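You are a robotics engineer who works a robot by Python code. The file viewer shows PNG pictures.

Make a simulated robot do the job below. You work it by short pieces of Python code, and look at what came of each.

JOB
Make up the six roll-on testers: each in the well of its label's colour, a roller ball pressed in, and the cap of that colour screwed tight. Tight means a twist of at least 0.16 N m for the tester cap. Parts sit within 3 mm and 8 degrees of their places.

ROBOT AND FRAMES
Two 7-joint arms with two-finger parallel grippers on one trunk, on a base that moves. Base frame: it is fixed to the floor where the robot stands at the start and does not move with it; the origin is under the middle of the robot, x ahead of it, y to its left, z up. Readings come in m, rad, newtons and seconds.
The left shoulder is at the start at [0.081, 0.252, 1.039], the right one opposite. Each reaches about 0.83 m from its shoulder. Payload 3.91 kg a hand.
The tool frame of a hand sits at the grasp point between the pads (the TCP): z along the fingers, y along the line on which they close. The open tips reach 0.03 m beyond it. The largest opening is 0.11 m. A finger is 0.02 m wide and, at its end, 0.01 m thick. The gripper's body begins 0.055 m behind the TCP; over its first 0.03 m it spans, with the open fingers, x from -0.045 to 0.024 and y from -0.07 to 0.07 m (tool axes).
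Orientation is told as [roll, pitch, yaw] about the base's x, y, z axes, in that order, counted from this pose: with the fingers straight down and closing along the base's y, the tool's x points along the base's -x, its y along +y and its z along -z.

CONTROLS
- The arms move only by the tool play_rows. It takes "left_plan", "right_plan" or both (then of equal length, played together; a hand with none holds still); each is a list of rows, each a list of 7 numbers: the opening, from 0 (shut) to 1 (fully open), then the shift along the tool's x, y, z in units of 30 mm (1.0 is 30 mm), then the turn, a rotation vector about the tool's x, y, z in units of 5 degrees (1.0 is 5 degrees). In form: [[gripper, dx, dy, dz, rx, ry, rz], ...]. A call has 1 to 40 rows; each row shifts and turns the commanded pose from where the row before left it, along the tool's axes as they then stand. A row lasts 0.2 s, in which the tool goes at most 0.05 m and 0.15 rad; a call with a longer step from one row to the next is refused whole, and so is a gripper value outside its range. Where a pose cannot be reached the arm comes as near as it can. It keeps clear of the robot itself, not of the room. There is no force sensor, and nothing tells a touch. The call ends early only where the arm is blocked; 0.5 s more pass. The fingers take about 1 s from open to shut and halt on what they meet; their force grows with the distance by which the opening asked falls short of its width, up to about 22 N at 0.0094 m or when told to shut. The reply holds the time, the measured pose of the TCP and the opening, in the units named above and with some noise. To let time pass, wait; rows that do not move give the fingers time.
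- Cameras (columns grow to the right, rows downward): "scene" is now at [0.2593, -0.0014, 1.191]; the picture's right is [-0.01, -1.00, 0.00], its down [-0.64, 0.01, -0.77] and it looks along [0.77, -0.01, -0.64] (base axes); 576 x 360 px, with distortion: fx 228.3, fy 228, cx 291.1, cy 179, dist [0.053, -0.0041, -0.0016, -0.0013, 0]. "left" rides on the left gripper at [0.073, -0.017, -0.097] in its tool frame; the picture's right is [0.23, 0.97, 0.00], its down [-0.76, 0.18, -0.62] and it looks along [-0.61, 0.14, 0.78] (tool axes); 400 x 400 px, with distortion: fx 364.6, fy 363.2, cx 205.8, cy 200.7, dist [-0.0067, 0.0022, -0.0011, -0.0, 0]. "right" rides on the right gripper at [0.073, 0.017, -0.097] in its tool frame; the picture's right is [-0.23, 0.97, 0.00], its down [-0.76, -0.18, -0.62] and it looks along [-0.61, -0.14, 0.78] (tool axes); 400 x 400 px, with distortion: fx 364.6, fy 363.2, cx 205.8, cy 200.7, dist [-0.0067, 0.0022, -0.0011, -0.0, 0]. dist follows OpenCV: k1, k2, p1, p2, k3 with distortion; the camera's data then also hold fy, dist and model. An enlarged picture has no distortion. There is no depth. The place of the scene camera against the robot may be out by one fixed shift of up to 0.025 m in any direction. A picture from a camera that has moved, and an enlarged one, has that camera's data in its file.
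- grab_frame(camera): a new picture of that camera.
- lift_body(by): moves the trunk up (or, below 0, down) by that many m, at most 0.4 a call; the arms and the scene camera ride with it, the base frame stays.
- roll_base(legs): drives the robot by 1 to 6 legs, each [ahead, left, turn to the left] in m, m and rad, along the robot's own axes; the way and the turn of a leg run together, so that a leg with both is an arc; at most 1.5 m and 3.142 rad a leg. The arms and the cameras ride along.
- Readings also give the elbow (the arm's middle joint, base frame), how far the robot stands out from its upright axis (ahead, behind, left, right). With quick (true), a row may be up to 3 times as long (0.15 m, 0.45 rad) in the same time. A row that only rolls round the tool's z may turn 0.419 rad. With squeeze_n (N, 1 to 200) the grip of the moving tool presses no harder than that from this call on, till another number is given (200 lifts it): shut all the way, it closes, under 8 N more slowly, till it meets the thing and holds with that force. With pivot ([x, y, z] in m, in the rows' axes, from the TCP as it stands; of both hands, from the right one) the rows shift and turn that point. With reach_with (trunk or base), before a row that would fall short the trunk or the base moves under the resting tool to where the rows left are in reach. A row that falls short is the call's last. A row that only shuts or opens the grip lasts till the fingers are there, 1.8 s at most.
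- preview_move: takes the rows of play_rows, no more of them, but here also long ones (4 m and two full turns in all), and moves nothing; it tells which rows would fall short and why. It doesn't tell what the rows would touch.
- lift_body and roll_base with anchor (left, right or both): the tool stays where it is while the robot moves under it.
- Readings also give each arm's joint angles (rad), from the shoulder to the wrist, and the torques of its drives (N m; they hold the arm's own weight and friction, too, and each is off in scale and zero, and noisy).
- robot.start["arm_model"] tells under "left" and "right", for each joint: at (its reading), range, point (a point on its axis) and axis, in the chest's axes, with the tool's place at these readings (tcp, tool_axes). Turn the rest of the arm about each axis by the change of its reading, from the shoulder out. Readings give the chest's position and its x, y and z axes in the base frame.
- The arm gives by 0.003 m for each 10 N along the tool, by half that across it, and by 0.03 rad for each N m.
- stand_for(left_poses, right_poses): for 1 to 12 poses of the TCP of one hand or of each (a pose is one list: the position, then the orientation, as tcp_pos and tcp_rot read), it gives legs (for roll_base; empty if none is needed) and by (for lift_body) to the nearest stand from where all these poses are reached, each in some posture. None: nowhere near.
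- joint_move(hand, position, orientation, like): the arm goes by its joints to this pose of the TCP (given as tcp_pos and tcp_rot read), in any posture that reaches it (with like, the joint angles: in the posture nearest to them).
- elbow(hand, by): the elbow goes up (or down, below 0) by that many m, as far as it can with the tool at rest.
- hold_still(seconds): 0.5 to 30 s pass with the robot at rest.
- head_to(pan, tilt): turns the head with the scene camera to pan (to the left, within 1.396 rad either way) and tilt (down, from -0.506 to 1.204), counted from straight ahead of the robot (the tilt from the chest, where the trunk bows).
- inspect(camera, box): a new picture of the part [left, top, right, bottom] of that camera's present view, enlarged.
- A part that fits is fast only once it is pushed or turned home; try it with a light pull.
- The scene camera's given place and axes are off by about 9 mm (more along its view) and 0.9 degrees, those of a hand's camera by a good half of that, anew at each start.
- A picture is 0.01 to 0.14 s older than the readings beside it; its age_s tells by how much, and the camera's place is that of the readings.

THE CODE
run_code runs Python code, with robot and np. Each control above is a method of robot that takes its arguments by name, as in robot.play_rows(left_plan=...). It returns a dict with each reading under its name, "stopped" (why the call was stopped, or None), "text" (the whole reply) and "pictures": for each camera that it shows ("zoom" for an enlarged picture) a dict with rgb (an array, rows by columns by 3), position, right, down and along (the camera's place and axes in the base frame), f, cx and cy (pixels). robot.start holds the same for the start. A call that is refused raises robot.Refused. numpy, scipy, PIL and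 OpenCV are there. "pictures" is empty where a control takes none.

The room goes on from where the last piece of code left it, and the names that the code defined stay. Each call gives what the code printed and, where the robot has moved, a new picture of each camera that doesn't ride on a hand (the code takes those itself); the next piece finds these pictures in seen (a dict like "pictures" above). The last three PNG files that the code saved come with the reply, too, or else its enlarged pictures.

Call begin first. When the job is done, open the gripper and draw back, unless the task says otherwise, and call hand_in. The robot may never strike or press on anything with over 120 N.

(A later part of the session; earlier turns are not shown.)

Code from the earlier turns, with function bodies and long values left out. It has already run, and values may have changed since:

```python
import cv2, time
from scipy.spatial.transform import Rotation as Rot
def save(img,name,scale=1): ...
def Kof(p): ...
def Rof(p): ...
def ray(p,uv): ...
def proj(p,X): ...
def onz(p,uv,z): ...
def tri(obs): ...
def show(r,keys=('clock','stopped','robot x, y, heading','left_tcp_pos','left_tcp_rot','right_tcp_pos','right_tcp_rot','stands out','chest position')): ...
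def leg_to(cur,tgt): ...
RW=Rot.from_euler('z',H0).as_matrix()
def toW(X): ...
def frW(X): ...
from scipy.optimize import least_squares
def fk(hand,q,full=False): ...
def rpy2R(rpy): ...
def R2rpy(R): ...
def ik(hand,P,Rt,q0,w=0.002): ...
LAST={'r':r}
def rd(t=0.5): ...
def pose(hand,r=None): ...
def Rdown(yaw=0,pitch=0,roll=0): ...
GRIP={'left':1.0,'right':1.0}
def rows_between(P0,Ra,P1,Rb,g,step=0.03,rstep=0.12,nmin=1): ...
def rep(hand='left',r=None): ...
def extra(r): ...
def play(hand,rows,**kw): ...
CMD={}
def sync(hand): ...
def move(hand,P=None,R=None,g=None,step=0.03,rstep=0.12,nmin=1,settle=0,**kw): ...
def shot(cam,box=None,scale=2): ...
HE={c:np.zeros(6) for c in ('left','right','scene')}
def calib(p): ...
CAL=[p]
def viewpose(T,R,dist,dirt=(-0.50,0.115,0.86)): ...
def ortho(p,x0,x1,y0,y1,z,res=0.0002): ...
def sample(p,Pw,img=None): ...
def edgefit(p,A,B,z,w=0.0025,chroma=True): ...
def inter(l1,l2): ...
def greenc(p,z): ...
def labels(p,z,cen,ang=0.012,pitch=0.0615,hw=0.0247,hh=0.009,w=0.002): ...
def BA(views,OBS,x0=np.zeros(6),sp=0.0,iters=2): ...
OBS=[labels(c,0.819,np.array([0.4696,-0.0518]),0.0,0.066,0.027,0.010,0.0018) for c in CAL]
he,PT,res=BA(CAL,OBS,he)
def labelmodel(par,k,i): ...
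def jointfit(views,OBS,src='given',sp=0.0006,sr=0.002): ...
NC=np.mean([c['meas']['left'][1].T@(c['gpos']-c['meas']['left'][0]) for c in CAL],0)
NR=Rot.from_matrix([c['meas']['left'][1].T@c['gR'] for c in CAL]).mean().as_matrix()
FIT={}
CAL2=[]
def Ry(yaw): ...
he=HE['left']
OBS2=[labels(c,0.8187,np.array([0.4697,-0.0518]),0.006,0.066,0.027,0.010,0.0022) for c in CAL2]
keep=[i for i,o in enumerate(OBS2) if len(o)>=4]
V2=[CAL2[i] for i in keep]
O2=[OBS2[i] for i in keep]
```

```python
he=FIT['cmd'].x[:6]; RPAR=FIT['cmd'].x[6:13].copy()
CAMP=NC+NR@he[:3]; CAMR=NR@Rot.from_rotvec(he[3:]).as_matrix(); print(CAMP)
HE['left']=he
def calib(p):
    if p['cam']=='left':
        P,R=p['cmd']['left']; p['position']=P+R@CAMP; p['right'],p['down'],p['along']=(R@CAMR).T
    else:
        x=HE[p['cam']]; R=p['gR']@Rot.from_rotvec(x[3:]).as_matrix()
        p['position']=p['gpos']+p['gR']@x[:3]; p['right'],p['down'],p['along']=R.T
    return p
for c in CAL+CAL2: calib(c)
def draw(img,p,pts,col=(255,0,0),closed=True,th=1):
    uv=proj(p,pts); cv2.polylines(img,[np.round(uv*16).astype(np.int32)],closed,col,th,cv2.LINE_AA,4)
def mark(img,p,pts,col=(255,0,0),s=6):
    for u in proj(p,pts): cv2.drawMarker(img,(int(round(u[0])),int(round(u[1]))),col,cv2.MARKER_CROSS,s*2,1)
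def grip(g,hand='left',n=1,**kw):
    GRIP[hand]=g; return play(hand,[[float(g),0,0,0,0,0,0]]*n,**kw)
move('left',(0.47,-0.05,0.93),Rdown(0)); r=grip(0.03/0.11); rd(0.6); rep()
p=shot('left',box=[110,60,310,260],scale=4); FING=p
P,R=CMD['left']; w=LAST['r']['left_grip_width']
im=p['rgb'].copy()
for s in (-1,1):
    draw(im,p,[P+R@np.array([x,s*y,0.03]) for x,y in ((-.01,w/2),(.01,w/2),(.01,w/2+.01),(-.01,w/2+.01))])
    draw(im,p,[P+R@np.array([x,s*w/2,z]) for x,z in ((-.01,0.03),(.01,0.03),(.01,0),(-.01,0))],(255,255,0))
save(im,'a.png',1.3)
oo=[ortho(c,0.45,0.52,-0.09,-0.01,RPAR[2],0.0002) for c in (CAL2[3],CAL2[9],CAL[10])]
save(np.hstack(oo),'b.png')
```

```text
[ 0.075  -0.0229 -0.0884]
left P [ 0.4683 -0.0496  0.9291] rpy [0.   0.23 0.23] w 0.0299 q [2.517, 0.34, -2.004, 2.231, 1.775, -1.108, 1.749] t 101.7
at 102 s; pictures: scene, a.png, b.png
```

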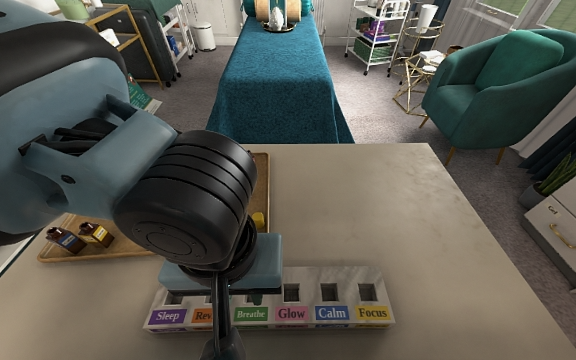

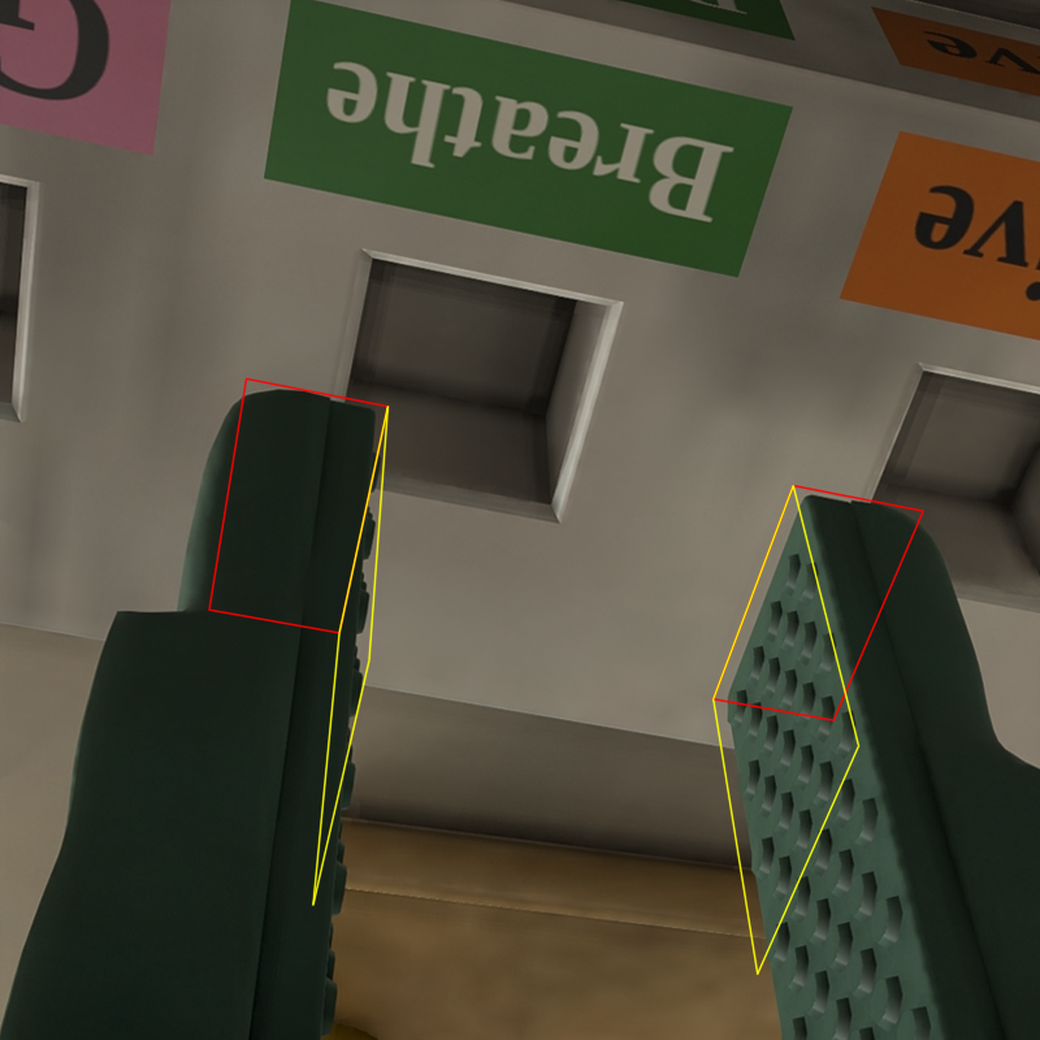

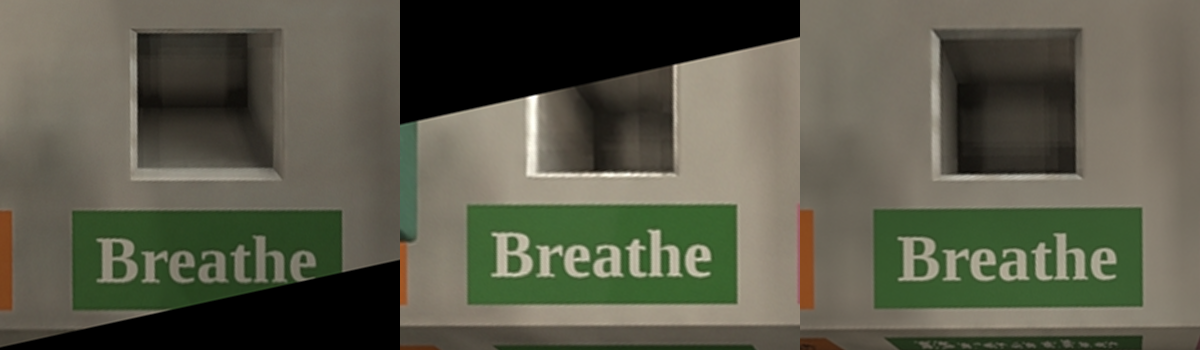

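```python
def look(T,yaw,dist=0.22,box=[40,20,360,300],scale=2,dirt=(-0.56,0.13,0.82),minz=0.905,hold=0.6):
    R=Rdown(yaw); d=np.array(dirt);d/=np.linalg.norm(d)
    P=np.array(T)-R@(CAMP+d*dist)
    assert P[2]-0.03>=minz-0.03,P
    if CMD['left'][0][2]<P[2]-0.002: move('left',np.r_[CMD['left'][0][:2],P[2]])
    elif CMD['left'][0][2]>P[2]+0.002: 
        r=move('left',np.r_[P[:2],CMD['left'][0][2]],R)
    r=move('left',P,R); rd(hold)
    return shot('left',box=box,scale=scale)
grip(1.0)
SV={}
SV['a0']=look((0.61,0.30,0.83),0,0.23); rep()
SV['a1']=look((0.61,0.30,0.83),-90,0.23); rep()
save(np.hstack([SV['a0']['rgb'],SV['a1']['rgb']]),'a.png',1.2)
SV['b1']=look((0.62,0.10,0.83),-90,0.23); rep()
SV['b0']=look((0.62,0.10,0.83),0,0.23); rep()
save(np.hstack([SV['b0']['rgb'],SV['b1']['rgb']]),'b.png',1.2)
```

```text
left P [0.5545 0.293  0.9304] rpy [0.   0.23 0.23] w 0.1099 q [2.536, 1.325, -2.101, 2.028, 1.641, -1.461, 0.672] t 106.3
left P [0.602  0.3548 0.9302] rpy [  0.    -0.06 -89.9 ] w 0.1099 q [2.423, 1.29, -2.007, 1.744, 1.653, -1.466, -1.14] t 110.4
left P [0.6115 0.1537 0.9299] rpy [  0.    -0.06 -89.9 ] w 0.1099 q [2.421, 0.89, -2.012, 1.922, 1.726, -1.346, -0.604] t 113.0
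left P [0.5663 0.0933 0.929 ] rpy [ 0.11 -0.23 -0.06] w 0.1099 q [2.454, 0.789, -2.046, 2.093, 1.717, -1.276, 1.216] t 116.8
at 117 s; pictures: scene, a.png, b.png
```

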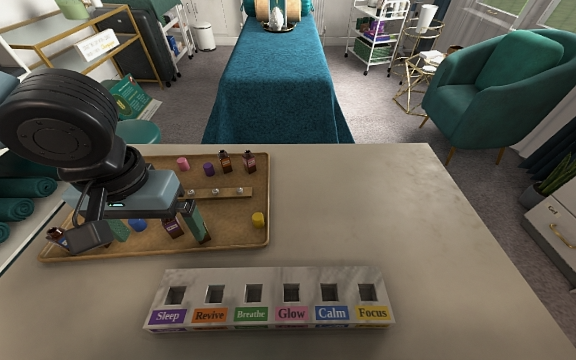

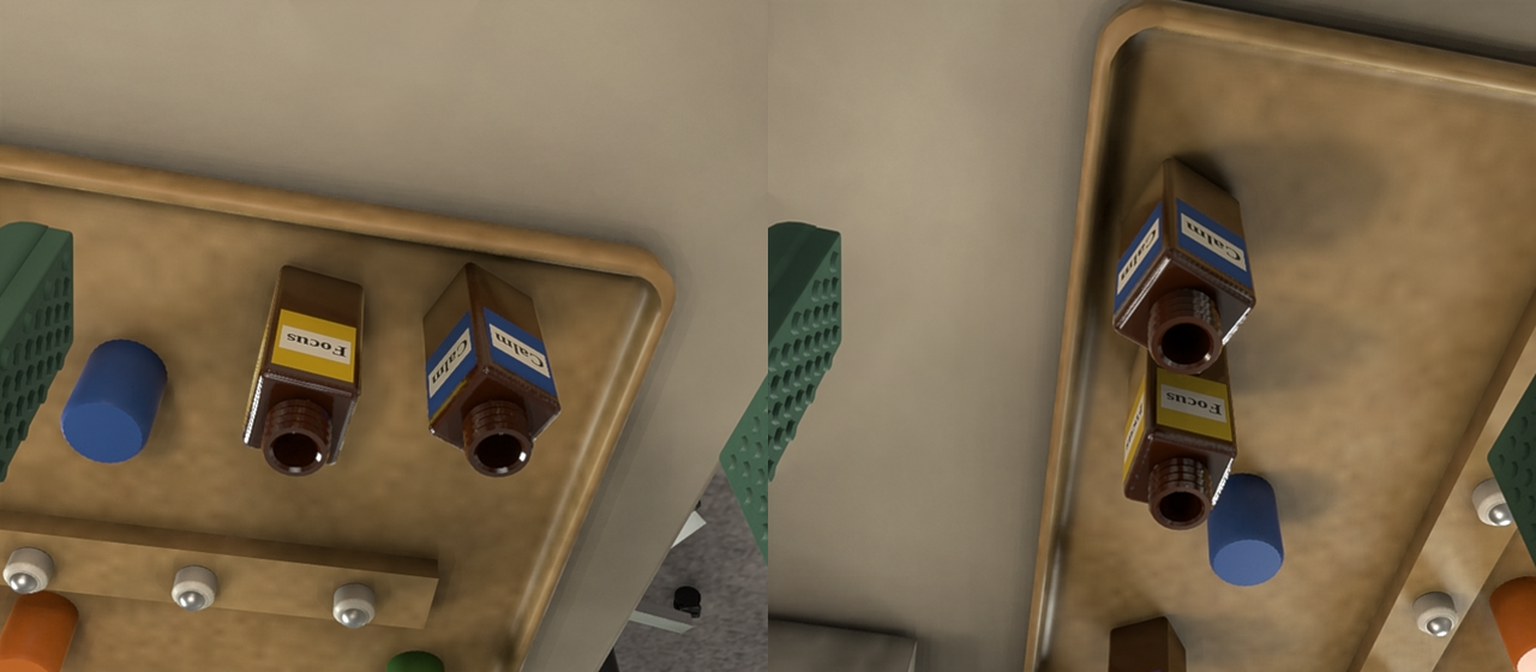

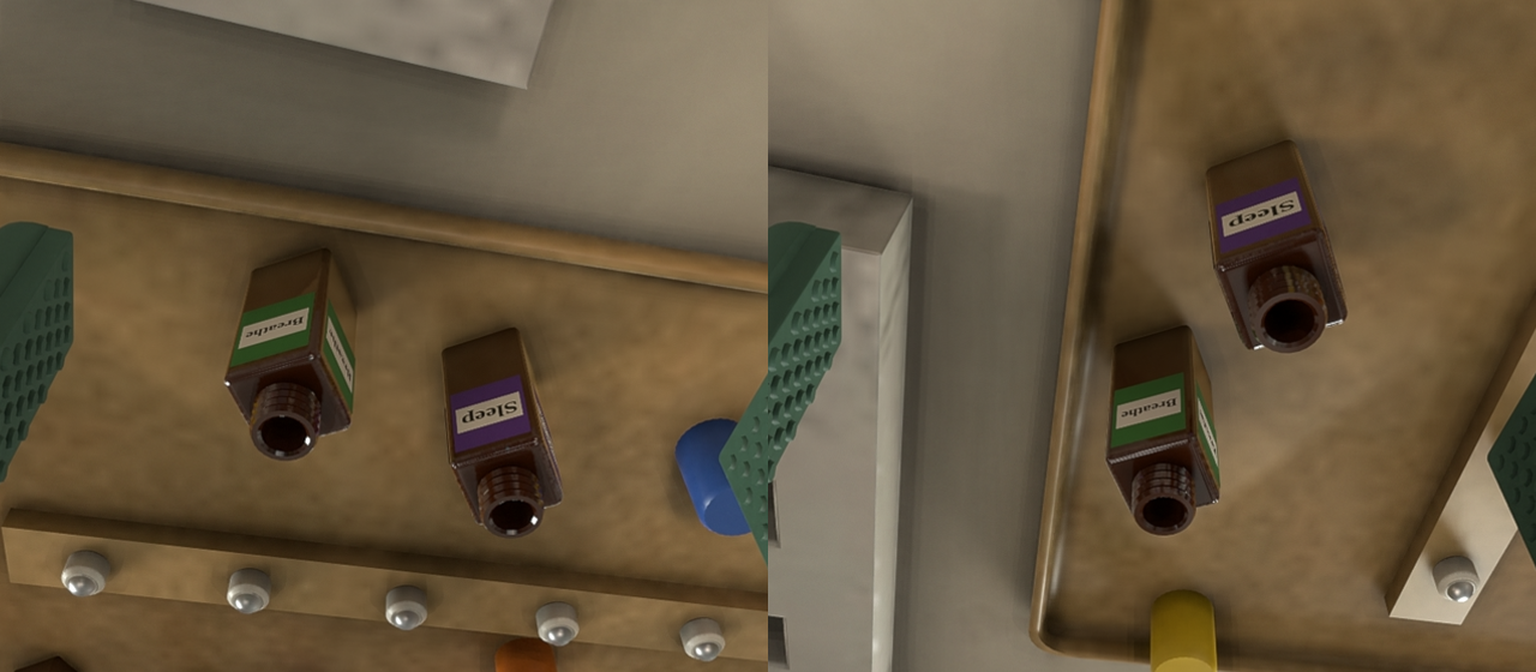

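```python
def t2(k0,k1,a,b,s=1.2,off=768): return tri([(SV[k0],np.array(a)/s),(SV[k1],(np.array(b)-[off,0])/s)])
print('calm',t2('a0','a1',(498.5,451),(1186,346)))
print('focus',t2('a0','a1',(296,449),(1180.5,506.5)))
print('bluecap',t2('a0','a1',(104,428),(1246,561)))
print('breathe',t2('b0','b1',(284,434),(1164.5,511.5)))
print('sleep',t2('b0','b1',(512,513),(1289.5,322)))
print('ball6',t2('b0','b1',(82,581),(1459,588)))
print('breathe bottom corner',t2('b0','b1',(329,248),(1115,344)))
print('sleep bottom corner',t2('b0','b1',(516,327),(1207,169)))
print('rack corner',t2('b0','b1',(527,88),(880,253)))
print('strip corner',t2('b0','b1',(2,526),(1389,616)))
SV['c0']=look((0.81,0.05,0.82),0,0.235); rep()
SV['c1']=look((0.81,0.05,0.82),-70,0.235); rep()
save(np.hstack([SV['c0']['rgb'],SV['c1']['rgb']]),'a.png',1.2)
```

```text
calm (array([0.6096, 0.3261, 0.8534]), [0.0001, 0.0001])
focus (array([0.6199, 0.2776, 0.8529]), [0.0001, 0.0001])
bluecap (array([0.6565, 0.2226, 0.8143]), [0.0002, 0.0002])
breathe (array([0.6265, 0.0741, 0.8521]), [0.0, 0.0])
sleep (array([0.6406, 0.1363, 0.8518]), [0.0003, 0.0003])
ball6 (array([0.7521, 0.0129, 0.8016]), [0.0006, 0.0006])
breathe bottom corner (array([0.6099, 0.0786, 0.7838]), [0.0001, 0.0001])
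sleep bottom corner (array([0.624 , 0.1404, 0.7838]), [0.0002, 0.0002])
rack corner (array([0.5446, 0.1139, 0.8174]), [0.0001, 0.0001])
strip corner (array([ 0.7386, -0.0173,  0.7928]), [0.0005, 0.0005])
left P [0.752  0.0435 0.9235] rpy [ 0.17 -0.17  0.11] w 0.1099 q [2.243, 0.351, -1.941, 1.176, 1.85, -1.36, 0.763] t 119.6
left P [0.7809 0.1001 0.9246] rpy [  0.11  -0.06 -69.73] w 0.1099 q [2.175, 0.398, -1.855, 1.014, 1.789, -1.426, -0.63] t 122.9
at 123 s; pictures: scene, a.png
```

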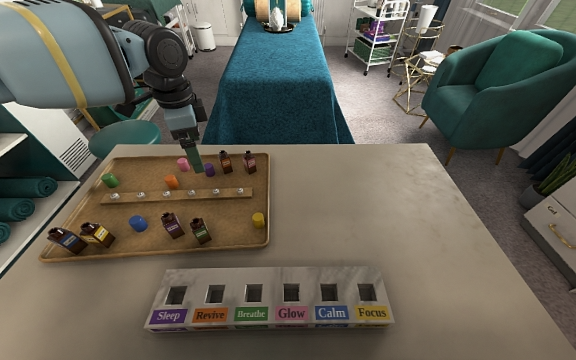

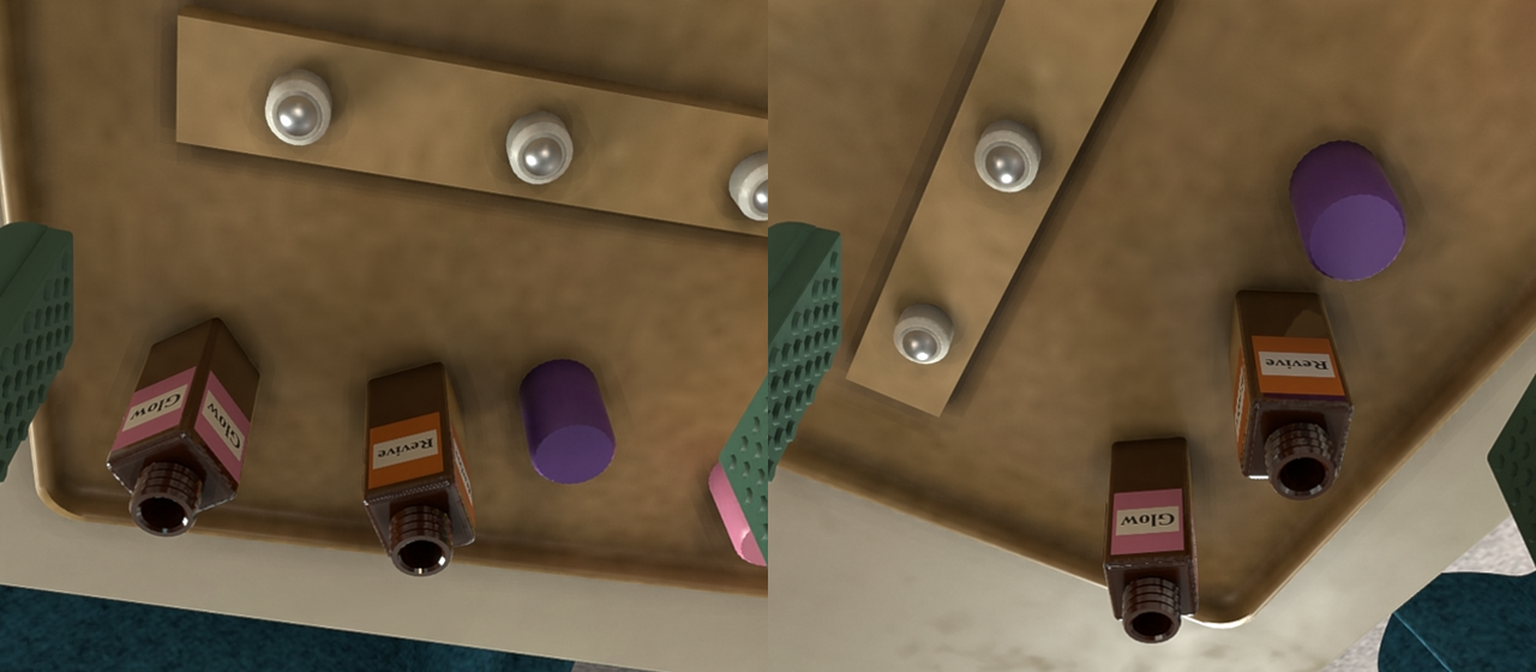

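```python
print('glow',t2('c0','c1',(163,511),(1151,621)))
print('revive',t2('c0','c1',(421,553),(1303,473)))
print('purple',t2('c0','c1',(571,454),(1357,237)))
print('ball6',t2('c0','c1',(298,117),(921,342)))
print('ball5',t2('c0','c1',(542,156),(1005,166)))
print('strip corners',t2('c0','c1',(178,15),(846,379)),t2('c0','c1',(177,141),(940,417)))
ZT=0.7835
def edge(k,a,b,off=0,z=ZT):
    A=onz(SV[k],(np.array(a)-[off,0])/1.2,z);B=onz(SV[k],(np.array(b)-[off,0])/1.2,z); d=B-A
    return round((np.degrees(np.arctan2(d[1],d[0]))+45)%90-45,1),round(np.linalg.norm(d),4)
print('calm',edge('a0',(471,262),(423,318)),edge('a0',(471,262),(534,298)),edge('a1',(1169,157),(1240,200),768))
print('focus',edge('a0',(283,264),(364,283)))
print('breathe',edge('b0',(252,269),(329,247)),edge('b1',(1114,344),(1189,324),768))
print('sleep',edge('b0',(442,351),(517,326)),edge('b1',(1206,169),(1293,139),768))
print('glow',edge('c0',(152,347),(218,317)),edge('c1',(1112,442),(1187,436),768))
print('revive',edge('c0',(368,379),(444,361)),edge('c1',(1236,290),(1319,292),768))
```

```text
glow (array([ 0.8401, -0.0029,  0.852 ]), [0.0001, 0.0001])
revive (array([0.8414, 0.0641, 0.8521]), [0.0004, 0.0004])
purple (array([0.8298, 0.1084, 0.8136]), [0.0003, 0.0003])
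ball6 (array([0.7526, 0.014 , 0.8024]), [0.0001, 0.0001])
ball5 (array([0.7492, 0.0735, 0.8032]), [0.0005, 0.0005])
strip corners (array([ 0.739 , -0.017 ,  0.7931]), [0.0003, 0.0003]) (array([ 0.7689, -0.0153,  0.793 ]), [0.0003, 0.0003])
calm (np.float64(-23.2), np.float64(0.0237)) (np.float64(-18.9), np.float64(0.0234)) (np.float64(-19.1), np.float64(0.0237))
focus (np.float64(-2.4), np.float64(0.0248))
breathe (np.float64(29.6), np.float64(0.0243)) (np.float64(29.8), np.float64(0.0248))
sleep (np.float64(34.3), np.float64(0.025)) (np.float64(32.3), np.float64(0.0248))
glow (np.float64(38.8), np.float64(0.0242)) (np.float64(38.2), np.float64(0.0254))
revive (np.float64(28.4), np.float64(0.0249)) (np.float64(30.9), np.float64(0.0247))
at 123 s; pictures: none, as the robot has not moved
```

```python
for uv in [(363,249),(623,302),(560,521)]: print(onz(FING,np.array(uv)/1.3,0.8196))
for z in (0.795,0.7925,0.79,0.7875,0.785): print(z,onz(FING,np.array((546,412))/1.3,z))
BOT=dict(calm=[0.6096,0.3261,-19.5],focus=[0.6199,0.2776,-2.4],breathe=[0.6265,0.0741,29.7],sleep=[0.6406,0.1363,33],glow=[0.8401,-0.0029,38.5],revive=[0.8414,0.0641,29.6])
def circ(c,r,n=48,R=np.eye(3)): 
    t=np.linspace(0,2*np.pi,n,endpoint=False); return np.array(c)+np.c_[r*np.cos(t),r*np.sin(t),0*t]@R.T
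def sq(c,h,R): return np.array(c)+np.array([[h,h,0],[h,-h,0],[-h,-h,0],[-h,h,0]])@R.T
def drawbottle(im,p,base,R,hw=0.013,hs=0.056,ht=0.069,col=(0,255,255)):
    base=np.array(base);up=R[:,2]
    a=sq(base,hw,R);b=sq(base+hs*up,hw,R)
    draw(im,p,a,col);draw(im,p,b,col)
    for i in range(4): draw(im,p,[a[i],b[i]],col,False)
    draw(im,p,circ(base+ht*up,0.008,R=R),(255,255,0));draw(im,p,circ(base+ht*up,0.0055,R=R),(255,255,0))
def Rz(d): return Rot.from_euler('z',d,degrees=True).as_matrix()
def up(p,s):
    q=dict(p); q['rgb']=cv2.resize(p['rgb'],None,fx=s,fy=s,interpolation=cv2.INTER_CUBIC); q['f']=p['f']*s; q['cx']=(p['cx']+0.5)*s-0.5;q['cy']=(p['cy']+0.5)*s-0.5; return q
def crop(p,im,X,h=150):
    u=proj(p,X)[0]; return cv2.getRectSubPix(im,(2*h,2*h),(float(round(u[0]))+.5,float(round(u[1]))+.5))
tiles=[[],[]]
for n,k in dict(calm='a',focus='a',breathe='b',sleep='b',glow='c',revive='c').items():
    for j in (0,1):
        q=up(SV[k+str(j)],1.3); im=q['rgb'].copy(); x,y,a_=BOT[n]; drawbottle(im,q,(x,y,ZT),Rz(a_)); tiles[j].append(crop(q,im,(x,y,0.825),135))
save(np.vstack([np.hstack(t) for t in tiles]),'a.png')
```

```text
[ 0.4854 -0.0658  0.8196]
[ 0.4853 -0.0359  0.8196]
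[ 0.5153 -0.0358  0.8196]
0.795 [ 0.514  -0.0371  0.795 ]
0.7925 [ 0.5153 -0.0367  0.7925]
0.79 [ 0.5167 -0.0363  0.79  ]
0.7875 [ 0.518  -0.0359  0.7875]
0.785 [ 0.5193 -0.0355  0.785 ]
at 123 s; pictures: a.png
```

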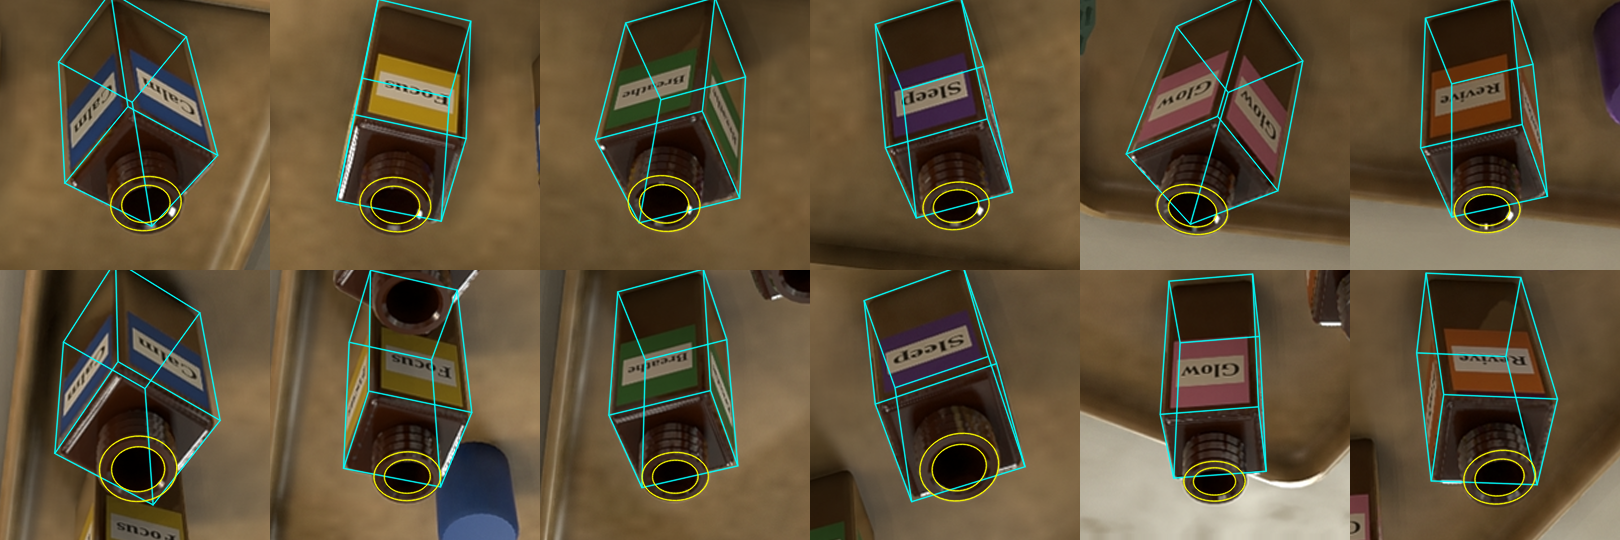

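```python
def preview(hand,way):
    P0,Ra=CMD[hand]; rows=[]
    for P,R in way:
        rows+=rows_between(P0,Ra,np.array(P,float),R,GRIP[hand],0.2,0.6); P0,Ra=np.array(P,float),R
    return robot.preview_move(**{hand+'_plan':rows})
x,y,a_=BOT['glow']; R=Rdown(a_-90)
r=preview('left',[((x,y,0.95),R),((x,y,0.8465),R)]); print(r)
move('left',(x,y,0.93),R,g=0.046/0.11); move('left',(x,y,0.895)); rd(0.6); rep()
p=shot('left',box=[120,20,320,220],scale=4); im=p['rgb'].copy(); drawbottle(im,p,(x,y,ZT),Rz(a_)); save(im,'a.png')
```

```text
{'stopped': None, 'text': 'left hand would fall short: row 1, 2 (row 1: the arm is stretched; short by 0.027 m and 0.07 rad; the last pose is in reach with the trunk moved by -0.1 m; with reach_with the robot looks for a place from which the rows are in reach)', 'left hand would fall short': 'row 1, 2 (row 1: the arm is stretched; short by 0.027 m and 0.07 rad; the last pose is in reach with the trunk moved by -0.1 m; with reach_with the robot looks for a place from which the rows are in reach)', 'pictures': {}}
!! None ['left hand out of reach, approached as far as the arm can: row 4 (row 4: the arm is stretched; short by 0.025 m and 0.07 rad)']
left P [0.8259 0.0202 0.9299] rpy [ -0.11   0.17 -55.41] w 0.0464 q [2.084, -0.106, -1.806, 0.187, 1.81, -1.55, -0.681] t 124.3
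!! None ['left hand out of reach, approached as far as the arm can: row 1 (row 1: the arm is stretched; short by 0.019 m and 0.0 rad)']
left P [0.8258 0.0172 0.9249] rpy [  0.     0.17 -55.41] w 0.0464 q [2.096, -0.101, -1.911, 0.209, 1.913, -1.531, -0.668] t 124.9
left P [0.8257 0.0173 0.9249] rpy [ -0.11   0.17 -55.41] w 0.0464 q [2.096, -0.101, -1.909, 0.209, 1.911, -1.531, -0.668] t 125.5
at 125 s; pictures: scene, a.png
```

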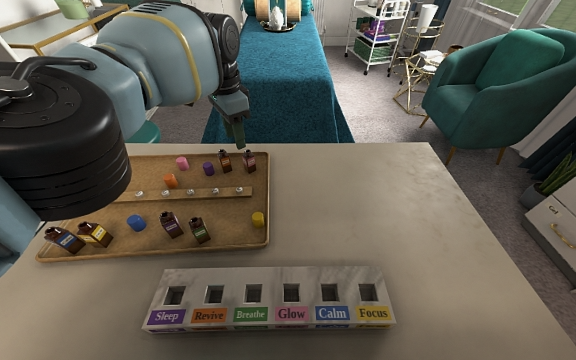

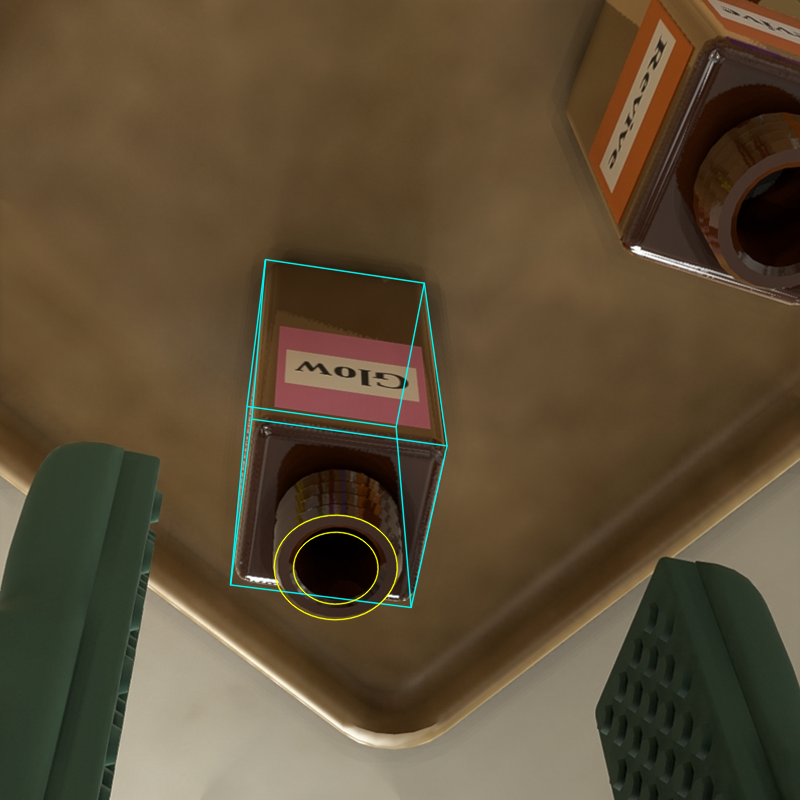

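```python
def ok(hand,way,verbose=True):
    r=preview(hand,way); good='fall short' not in r['text'] 
    if not good and verbose: print('PREVIEW',r['text'])
    return good
move('left',(0.62,0.0,0.95),Rdown(0),g=1.0)
r=robot.roll_base(legs=[[0.04,-0.02,0]]); LAST['r']=r; show(r); print(extra(r)); rd(1.0); sync('left');sync('right'); rep()
for n,t in dict(glow=(0.84,-0.003),revive=(0.841,0.064),pink=(0.845,0.18),green=(0.785,0.36),calm=(0.61,0.326),w0=(0.5,0.081),w5=(0.5,-0.249)).items():
    print(n,preview('left',[((t[0],t[1],0.96),Rdown(0)),((t[0],t[1],0.83),Rdown(0))])['text'])
```

```text
{'clock': 129.8, 'stopped': "stopped in leg 1: the robot was blocked (the scanner: something stands in the base's way); the commanded pose is now the measured one", 'robot x, y, heading': [0.8081, -0.5546, 1.294], 'left_tcp_pos': [0.8347, -0.0559, 0.951], 'left_tcp_rot': [0.001, -0.006, 1.299], 'right_tcp_pos': [1.2669, -0.3356, 1.133], 'right_tcp_rot': [0.0, 0.002, 1.294], 'stands out': [0.538, 0.296, 0.45, 0.641], 'chest position': [0.8203, -0.51, 1.1312]}
["stopped in leg 1: the robot was blocked (the scanner: something stands in the base's way); the commanded pose is now the measured one"]
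left P [0.6187 0.0003 0.951 ] rpy [ 0.06 -0.34  0.23] w 0.1095 q [2.41, 0.473, -1.957, 1.789, 1.831, -1.297, 1.225] t 130.8
glow left hand would fall short: row 2, 3 (row 2: the arm is stretched; short by 0.02 m and 0.0 rad; the last pose is in reach with the trunk moved by -0.15 m; with reach_with the robot looks for a place from which the rows are in reach)
revive left hand would fall short: row 2, 3 (row 2: the arm is stretched; short by 0.01 m and 0.0 rad; the last pose is in reach with the trunk moved by -0.1 m; with reach_with the robot looks for a place from which the rows are in reach)
pink left hand would fall short: row 2, 3 (row 2: the arm is stretched; short by 0.012 m and 0.0 rad; the last pose is in reach with the trunk moved by -0.1 m; with reach_with the robot looks for a place from which the rows are in reach)
green every row is in reach
calm every row is in reach
w0 every row is in reach
w5 every row is in reach
at 131 s; pictures: scene
```

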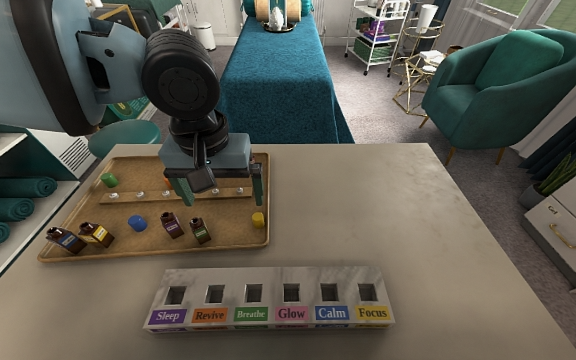

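```python
move('left',(0.62,0.10,0.97),Rdown(0))
r=robot.lift_body(by=-0.18,anchor='left'); LAST['r']=r; print(extra(r),r['stopped']); r=rd(1.0); sync('left');sync('right'); rep(); rep('right')
print(toW(r['chest position']),(RW.T@np.array(r['chest axes']).T)[:,0],r['trunk travel left (down, up)'],toW(r['left_elbow']),toW(r['right_elbow']))
print(toW(robot.grab_frame(camera='scene')['pictures']['scene']['position']))
for n,t in dict(glow=(0.84,-0.003),revive=(0.841,0.064),pink=(0.845,0.18),green=(0.785,0.36),calm=(0.61,0.326),w0=(0.5,0.081),w2=(0.5,-0.05),w3=(0.5,-0.117),w5=(0.5,-0.249)).items():
    print(n,preview('left',[((t[0],t[1],0.95),Rdown(0)),((t[0],t[1],0.84),Rdown(0))])['text'])
```

```text
['the right hand was carried 0.011 m aside'] None
left P [0.62   0.0996 0.9696] rpy [0.11 0.17 0.29] w 0.1095 q [2.892, 0.742, -1.768, 1.784, 2.086, -1.716, 1.037] t 136.4
right P [ 0.4773 -0.4922  0.9393] rpy [-0.06  2.64 -0.  ] w 0.1099 q [2.967, 1.424, -1.682, 2.206, -1.065, 2.011, -2.251] t 136.4
[ 0.212  -0.1092  0.9597] [ 0.7807 -0.0001 -0.6248] [-0.205, 0.309] [0.4428 0.3463 1.1018] [ 0.2908 -0.6863  0.9953]
[ 0.4092 -0.1092  1.0807]
glow left hand would fall short: row 2, 3 (row 2: the arm is stretched; short by 0.016 m and 0.0 rad; another posture of the arm reaches the last pose; with reach_with the robot looks for a place from which the rows are in reach)
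revive left hand would fall short: row 2 (row 2: the arm is stretched; short by 0.005 m and 0.0 rad; another posture of the arm reaches the last pose; with reach_with the robot looks for a place from which the rows are in reach)
pink left hand would fall short: row 2 (row 2: the arm is stretched; short by 0.006 m and 0.0 rad; another posture of the arm reaches the last pose; with reach_with the robot looks for a place from which the rows are in reach)
green every row is in reach
calm every row is in reach
w0 every row is in reach
w2 every row is in reach
w3 every row is in reach
w5 every row is in reach
at 136 s; pictures: scene
```

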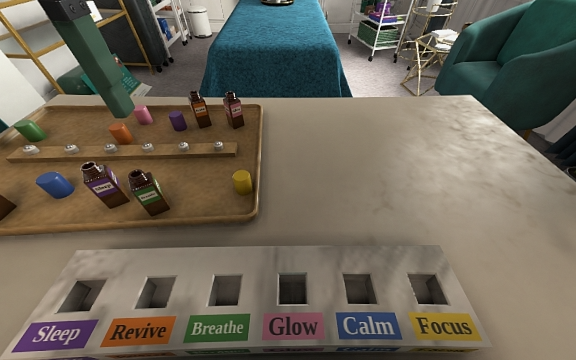

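```python
r=robot.lift_body(by=0.06); LAST['r']=r; print(extra(r),r['stopped'])
r=robot.roll_base(legs=[[0.0,-0.09,0]]); LAST['r']=r; print(extra(r),r['stopped'],toW(np.r_[r['robot x, y, heading'][:2],0]),r['robot x, y, heading'])
r=rd(1.0); sync('left');sync('right'); rep(); rep('right')
print(toW(r['chest position']),(RW.T@np.array(r['chest axes']).T)[:,0],r['trunk travel left (down, up)'],toW(r['left_elbow']),toW(r['right_elbow']))
for n,t in dict(glow=(0.84,-0.003),revive=(0.841,0.064),pink=(0.845,0.18),green=(0.785,0.36),calm=(0.61,0.326),w0=(0.5,0.081),w2=(0.5,-0.05),w3=(0.5,-0.117),w4=(0.5,-0.183),w5=(0.5,-0.249)).items():
    print(n,preview('left',[((t[0],t[1],0.93),Rdown(0)),((t[0],t[1],0.84),Rdown(0))])['text'])
```

```text
[] None
[] None [ 0.1246 -0.1971  0.    ] [0.8901, -0.5851, 1.29]
left P [0.6216 0.0103 1.0297] rpy [ 0.    0.23 -0.11] w 0.1095 q [2.435, 0.698, -1.234, 1.728, 1.861, -2.018, 1.126] t 140.5
right P [ 0.4781 -0.5822  1.0001] rpy [-0.11  2.64  0.11] w 0.1099 q [2.796, 1.395, -1.578, 2.166, -1.087, 2.018, -2.26] t 140.5
[ 0.1989 -0.2006  1.0163] [ 0.8138 -0.     -0.5813] [-0.263, 0.251] [0.4804 0.2433 1.0801] [ 0.286  -0.7708  1.0544]
glow every row is in reach
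revive every row is in reach
pink left hand would fall short: row 2, 3 (row 2: the arm is stretched; short by 0.011 m and 0.0 rad; another posture of the arm reaches the last pose; with reach_with the robot looks for a place from which the rows are in reach)
green left hand would fall short: row 2, 3 (row 2: the arm is stretched; short by 0.018 m and 0.0 rad; the last pose is in reach with the trunk moved by -0.05 m; with reach_with the robot looks for a place from which the rows are in reach)
calm every row is in reach
w0 every row is in reach
w2 every row is in reach
w3 every row is in reach
w4 every row is in reach
w5 every row is in reach
at 140 s; pictures: scene
```

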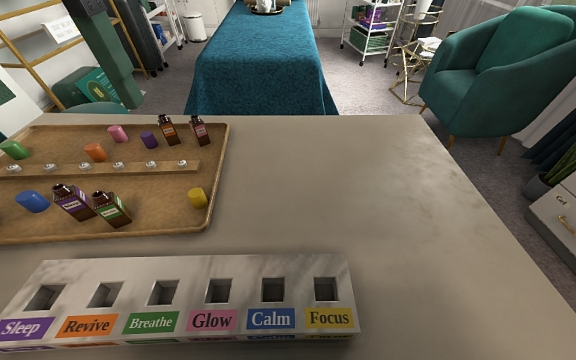

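```python
HIST=[]
def sync(hand):
    CMD[hand]=pose(hand)
    if hand=='left': HIST.clear()
def note():
    Pm,Rm=pose('left'); HIST.append((CMD['left'][0].copy(),CMD['left'][1].copy(),Pm,Rm))
def refine():
    c0=np.mean([h[0] for h in HIST],0)
    def f(x):
        dR=Rot.from_rotvec(x[3:]).as_matrix()
        return np.concatenate([np.r_[(dR@(Pc-c0)+c0+x[:3]-Pm)/0.0007,Rot.from_matrix(dR@Rc@Rm.T).as_rotvec()/0.002] for Pc,Rc,Pm,Rm in HIST])
    x=least_squares(f,np.zeros(6),x_scale=0.001).x; dR=Rot.from_rotvec(x[3:]).as_matrix()
    for i,(Pc,Rc,Pm,Rm) in enumerate(HIST): HIST[i]=(dR@(Pc-c0)+c0+x[:3],dR@Rc,Pm,Rm)
    P,R=CMD['left']; CMD['left']=(dR@(P-c0)+c0+x[:3],dR@R)
    print('refine n',len(HIST),(x[:3]*1000).round(2),np.degrees(x[3:]).round(2))
def go(P=None,R=None,hold=0,**kw):
    P=CMD['left'][0] if P is None else np.array(P,float); R=CMD['left'][1] if R is None else R
    assert ok('left',[(P,R)]),'out of reach'
    r=move('left',P,R,**kw); assert not r.get('bad'),'move fell short'
    if hold: rd(hold); note()
    return r
RACK=np.array([0.4687,-0.051,0.8196,0.005,0.066,0.027,0.010])
def rackfit(p,R0_=None,verbose=True):
    par=(RACK if R0_ is None else R0_).copy()
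    for it,w in enumerate((0.003,0.0012)):
        o=labels(p,par[2],par[:2],par[3],0.066,0.027,0.010,w)
        if len(o)<2: print('rackfit: too few',len(o)); return None
        uv=np.array(list(o.values()))
        def f(x):
            q=par.copy(); q[:4]=x
            return np.r_[(proj(p,np.array([labelmodel(q,*k) for k in o]))-uv).ravel()/p['f']*729/0.3,(x[2]-RACK[2])/0.0015,(x[3]-RACK[3])/0.01]
        s=least_squares(f,par[:4],x_scale=0.001,loss='soft_l1'); par[:4]=s.x
    if verbose: print('rack',len(o),par[:4],'rms',(s.fun[:-2].std()*0.3).round(2))
    return par
WOFF=0.0312
def well(par,k):
    a=par[3]; return np.r_[par[:2]+WOFF*np.array([np.cos(a),np.sin(a)])-(k-2)*0.066*np.array([-np.sin(a),np.cos(a)]),par[2]]
def wellfit(p,par,k,h=0.015):
    c=well(par,k)[:2]; cs=[c+np.array(s)*h for s in ((1,1),(1,-1),(-1,-1),(-1,1))]
    ls=[edgefit(p,cs[i],cs[(i+1)%4],par[2],0.0007) for i in range(4)]
    return [None if l is None else ((l[0]+l[1]*h-c)*1000).round(2) for l in ls]
go((0.55,-0.10,0.97),Rdown(0),hold=0.5)
go((0.50,-0.117,0.93),Rdown(-20),hold=0.5)
go((0.50,-0.117,0.93),Rdown(0),hold=0.5)
go((0.48,-0.117,0.90),Rdown(0),hold=0.6); refine(); go((0.48,-0.117,0.90),Rdown(0),hold=0.6); rep()
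p=shot('left',box=[10,0,398,200],scale=2); par=rackfit(p)
im=p['rgb'].copy()
for k in range(6): draw(im,p,sq(well(par,k),0.015,Rz(np.degrees(par[3]))))
save(im,'a.png',1.5)
for k in (2,3): print(wellfit(p,par,k))
pf=rackfit(FING); print(wellfit(FING,pf,2))
```

```text
refine n 4 [-1.5  -0.91 -0.68] [ 0.02 -0.11 -0.  ]
left P [ 0.48  -0.116  0.9  ] rpy [ 0.06 -0.23  0.17] w 0.1095 q [2.45, 0.518, -1.524, 2.271, 1.855, -1.56, 1.758] t 148.3
rack 8 [ 0.4688 -0.0517  0.8188  0.0045] rms 0.17
[array([14.7,  0. ]), array([  0.  , -14.55]), array([-14.73,   0.  ]), array([ 0.  , 14.99])]
[array([14.7,  0. ]), array([  0.  , -15.11]), array([-14.74,   0.  ]), array([ 0.  , 14.87])]
rack 2 [ 0.4699 -0.051   0.819   0.0027] rms 0.02
[array([14.92,  0.  ]), array([  0.  , -15.11]), array([-14.64,   0.  ]), array([ 0.  , 15.15])]
at 148 s; pictures: scene, a.png
```

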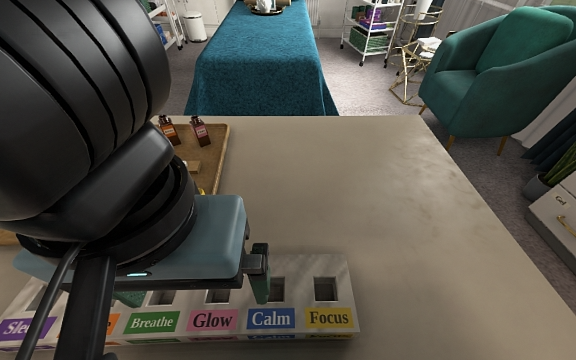

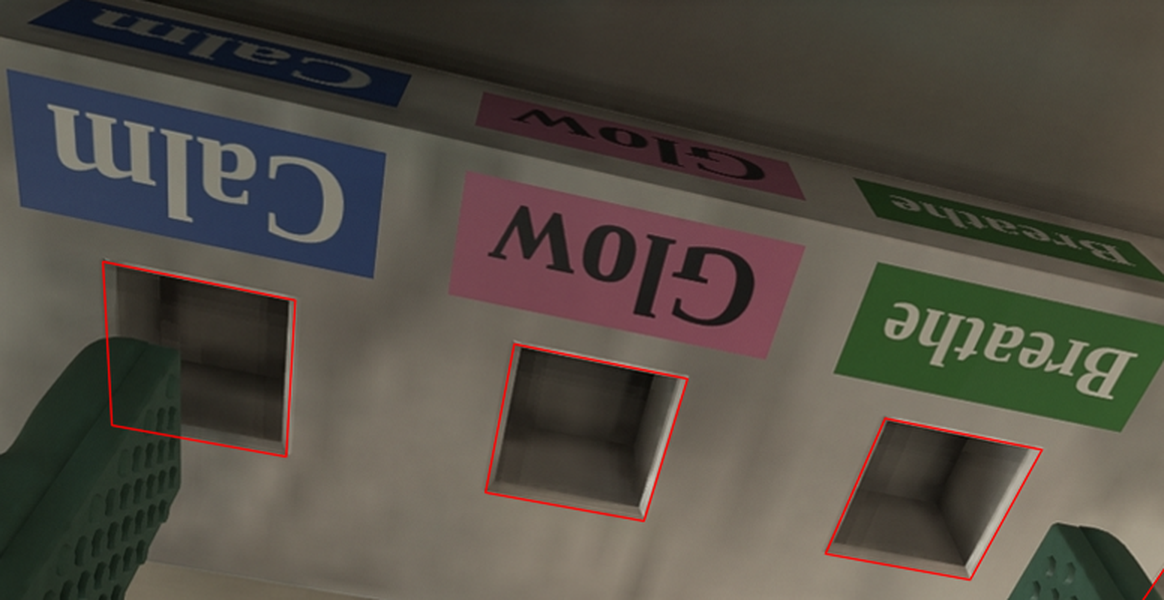

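```python
WOFF=0.031
def hover_bottle(n,hy,zc=0.93):
    x,y,a_=BOT[n]; R=Rdown(hy)
    if CMD['left'][0][2]<zc-0.001: go(np.r_[CMD['left'][0][:2],zc])
    go((x,y,zc),R,g=0.046/0.11,step=0.04); go((x,y,0.892),hold=0.6); rep()
    p=shot('left',box=[150,40,283,173+40],scale=3); im=p['rgb'].copy(); drawbottle(im,p,(x,y,ZT),Rz(a_)); return p,im
p,im=hover_bottle('glow',38.5-90); save(im,'a.png',1.5)
```

```text
left P [ 0.8403 -0.003   0.8915] rpy [ -0.17  -0.23 -51.28] w 0.0458 q [2.295, 0.176, -1.508, 0.548, 1.559, -1.7, -0.522] t 153.3
at 153 s; pictures: scene, a.png
```

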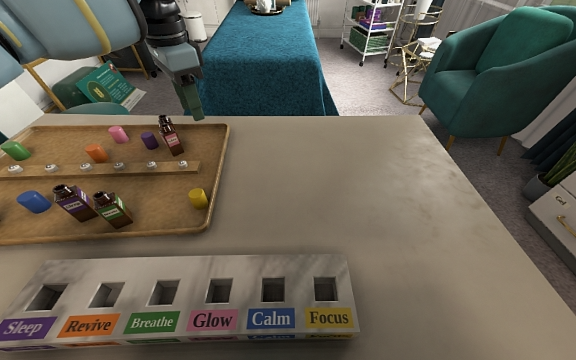

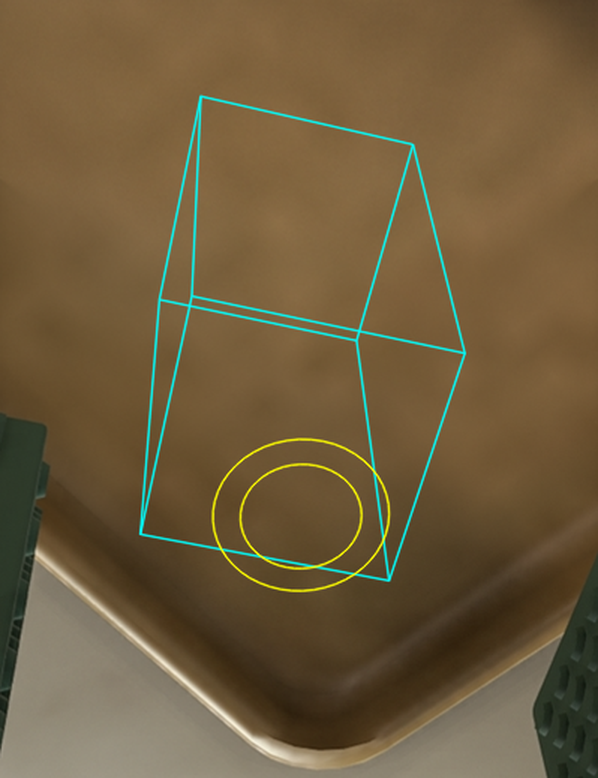

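```python
z=shot('scene',box=[120,90,240,190],scale=6); save(z['rgb'],'a.png',1.4)
p=shot('left',scale=2); save(p['rgb'],'b.png')
print(LAST['r']['text'])
```

```text
clock: 153.3
left_tcp_pos: [0.8982, 0.1564, 0.8915]
left_tcp_rot: [-0.003, -0.004, 0.4]
left_grip_width: 0.0458
left_joint angles: [2.295, 0.176, -1.508, 0.548, 1.559, -1.7, -0.522]
left_joint torques: [22.99, -0.44, 4.39, 0.84, -0.01, -0.03, 0.02]
left_elbow: [0.7388, -0.105, 1.0434]
right_tcp_pos: [1.3569, -0.3499, 1.0001]
right_tcp_rot: [-0.003, 0.047, 1.294]
right_grip_width: 0.1099
right_joint angles: [2.754, 1.396, -1.539, 2.168, -1.094, 2.019, -2.258]
right_joint torques: [6.35, -6.54, 4.48, -2.56, -0.05, 0.05, 0.05]
right_elbow: [1.4912, -0.5848, 1.0517]
trunk travel left (down, up): [-0.263, 0.251]
robot x, y, heading: [0.8904, -0.5851, 1.29]
stands out: [0.771, 0.32, 0.346, 0.643]
chest position: [0.9127, -0.5145, 1.0169]
chest axes: [[0.2219, 0.7841, -0.5796], [-0.9622, 0.2723, 0.0], [0.1579, 0.5577, 0.8149]]
head pan, tilt: [0.0, 0.801]
at 153 s; pictures: a.png, b.png
```

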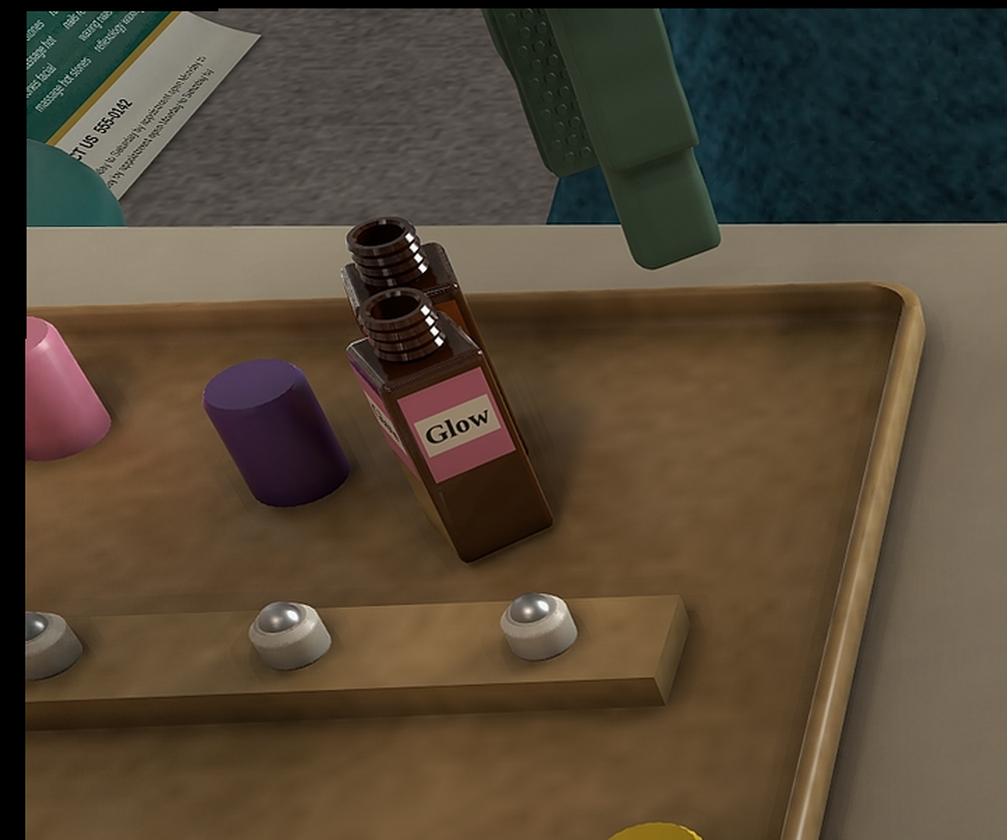

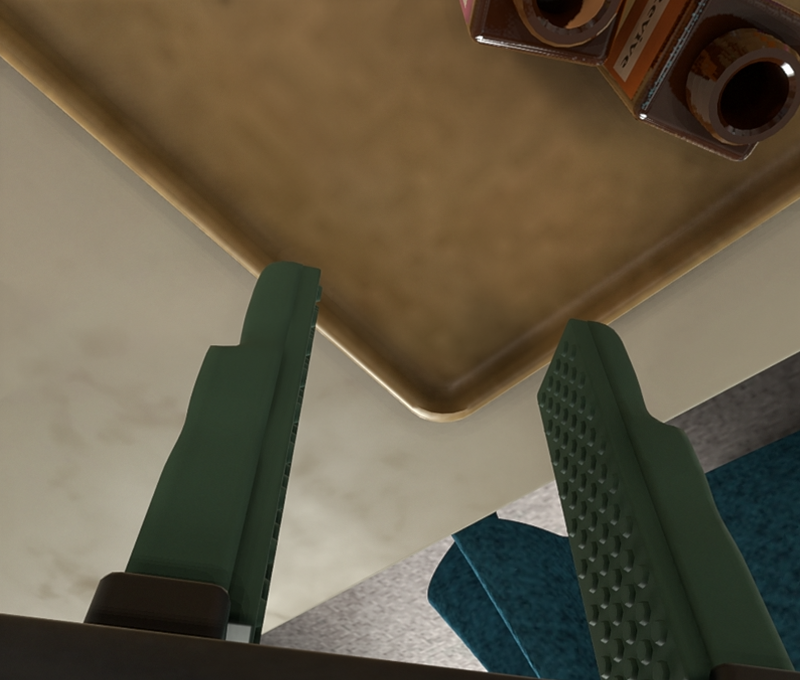

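```python
go((0.83,0.0,0.925),g=1.0)
def look(T,yaw,dist=0.22,box=[40,20,360,300],scale=2,dirt=(-0.56,0.13,0.82),minz=0.905,hold=0.6):
    R=Rdown(yaw); d=np.array(dirt);d/=np.linalg.norm(d)
    P=np.array(T)-R@(CAMP+d*dist)
    assert P[2]>=minz,P
    if CMD['left'][0][2]<P[2]-0.002: go(np.r_[CMD['left'][0][:2],P[2]])
    elif CMD['left'][0][2]>P[2]+0.002: go(np.r_[P[:2],CMD['left'][0][2]],R)
    go(P,R,hold=hold)
    return shot('left',box=box,scale=scale)
SV['d1']=look((0.815,0.05,0.83),-70,0.215,box=[100,60,300,260],scale=2); rep()
SV['d0']=look((0.815,0.05,0.83),20,0.215,box=[100,60,300,260],scale=2); rep()
save(np.hstack([SV['d0']['rgb'],SV['d1']['rgb']]),'a.png',2)
```

```text
left P [0.7962 0.0902 0.9169] rpy [  0.17   0.   -69.96] w 0.1099 q [2.344, 0.543, -1.522, 0.998, 1.613, -1.749, -0.757] t 157.0
left P [0.7744 0.0296 0.9175] rpy [ 0.    0.06 19.88] w 0.1099 q [2.374, 0.511, -1.566, 1.15, 1.679, -1.723, 0.995] t 160.9
at 161 s; pictures: scene, a.png
```

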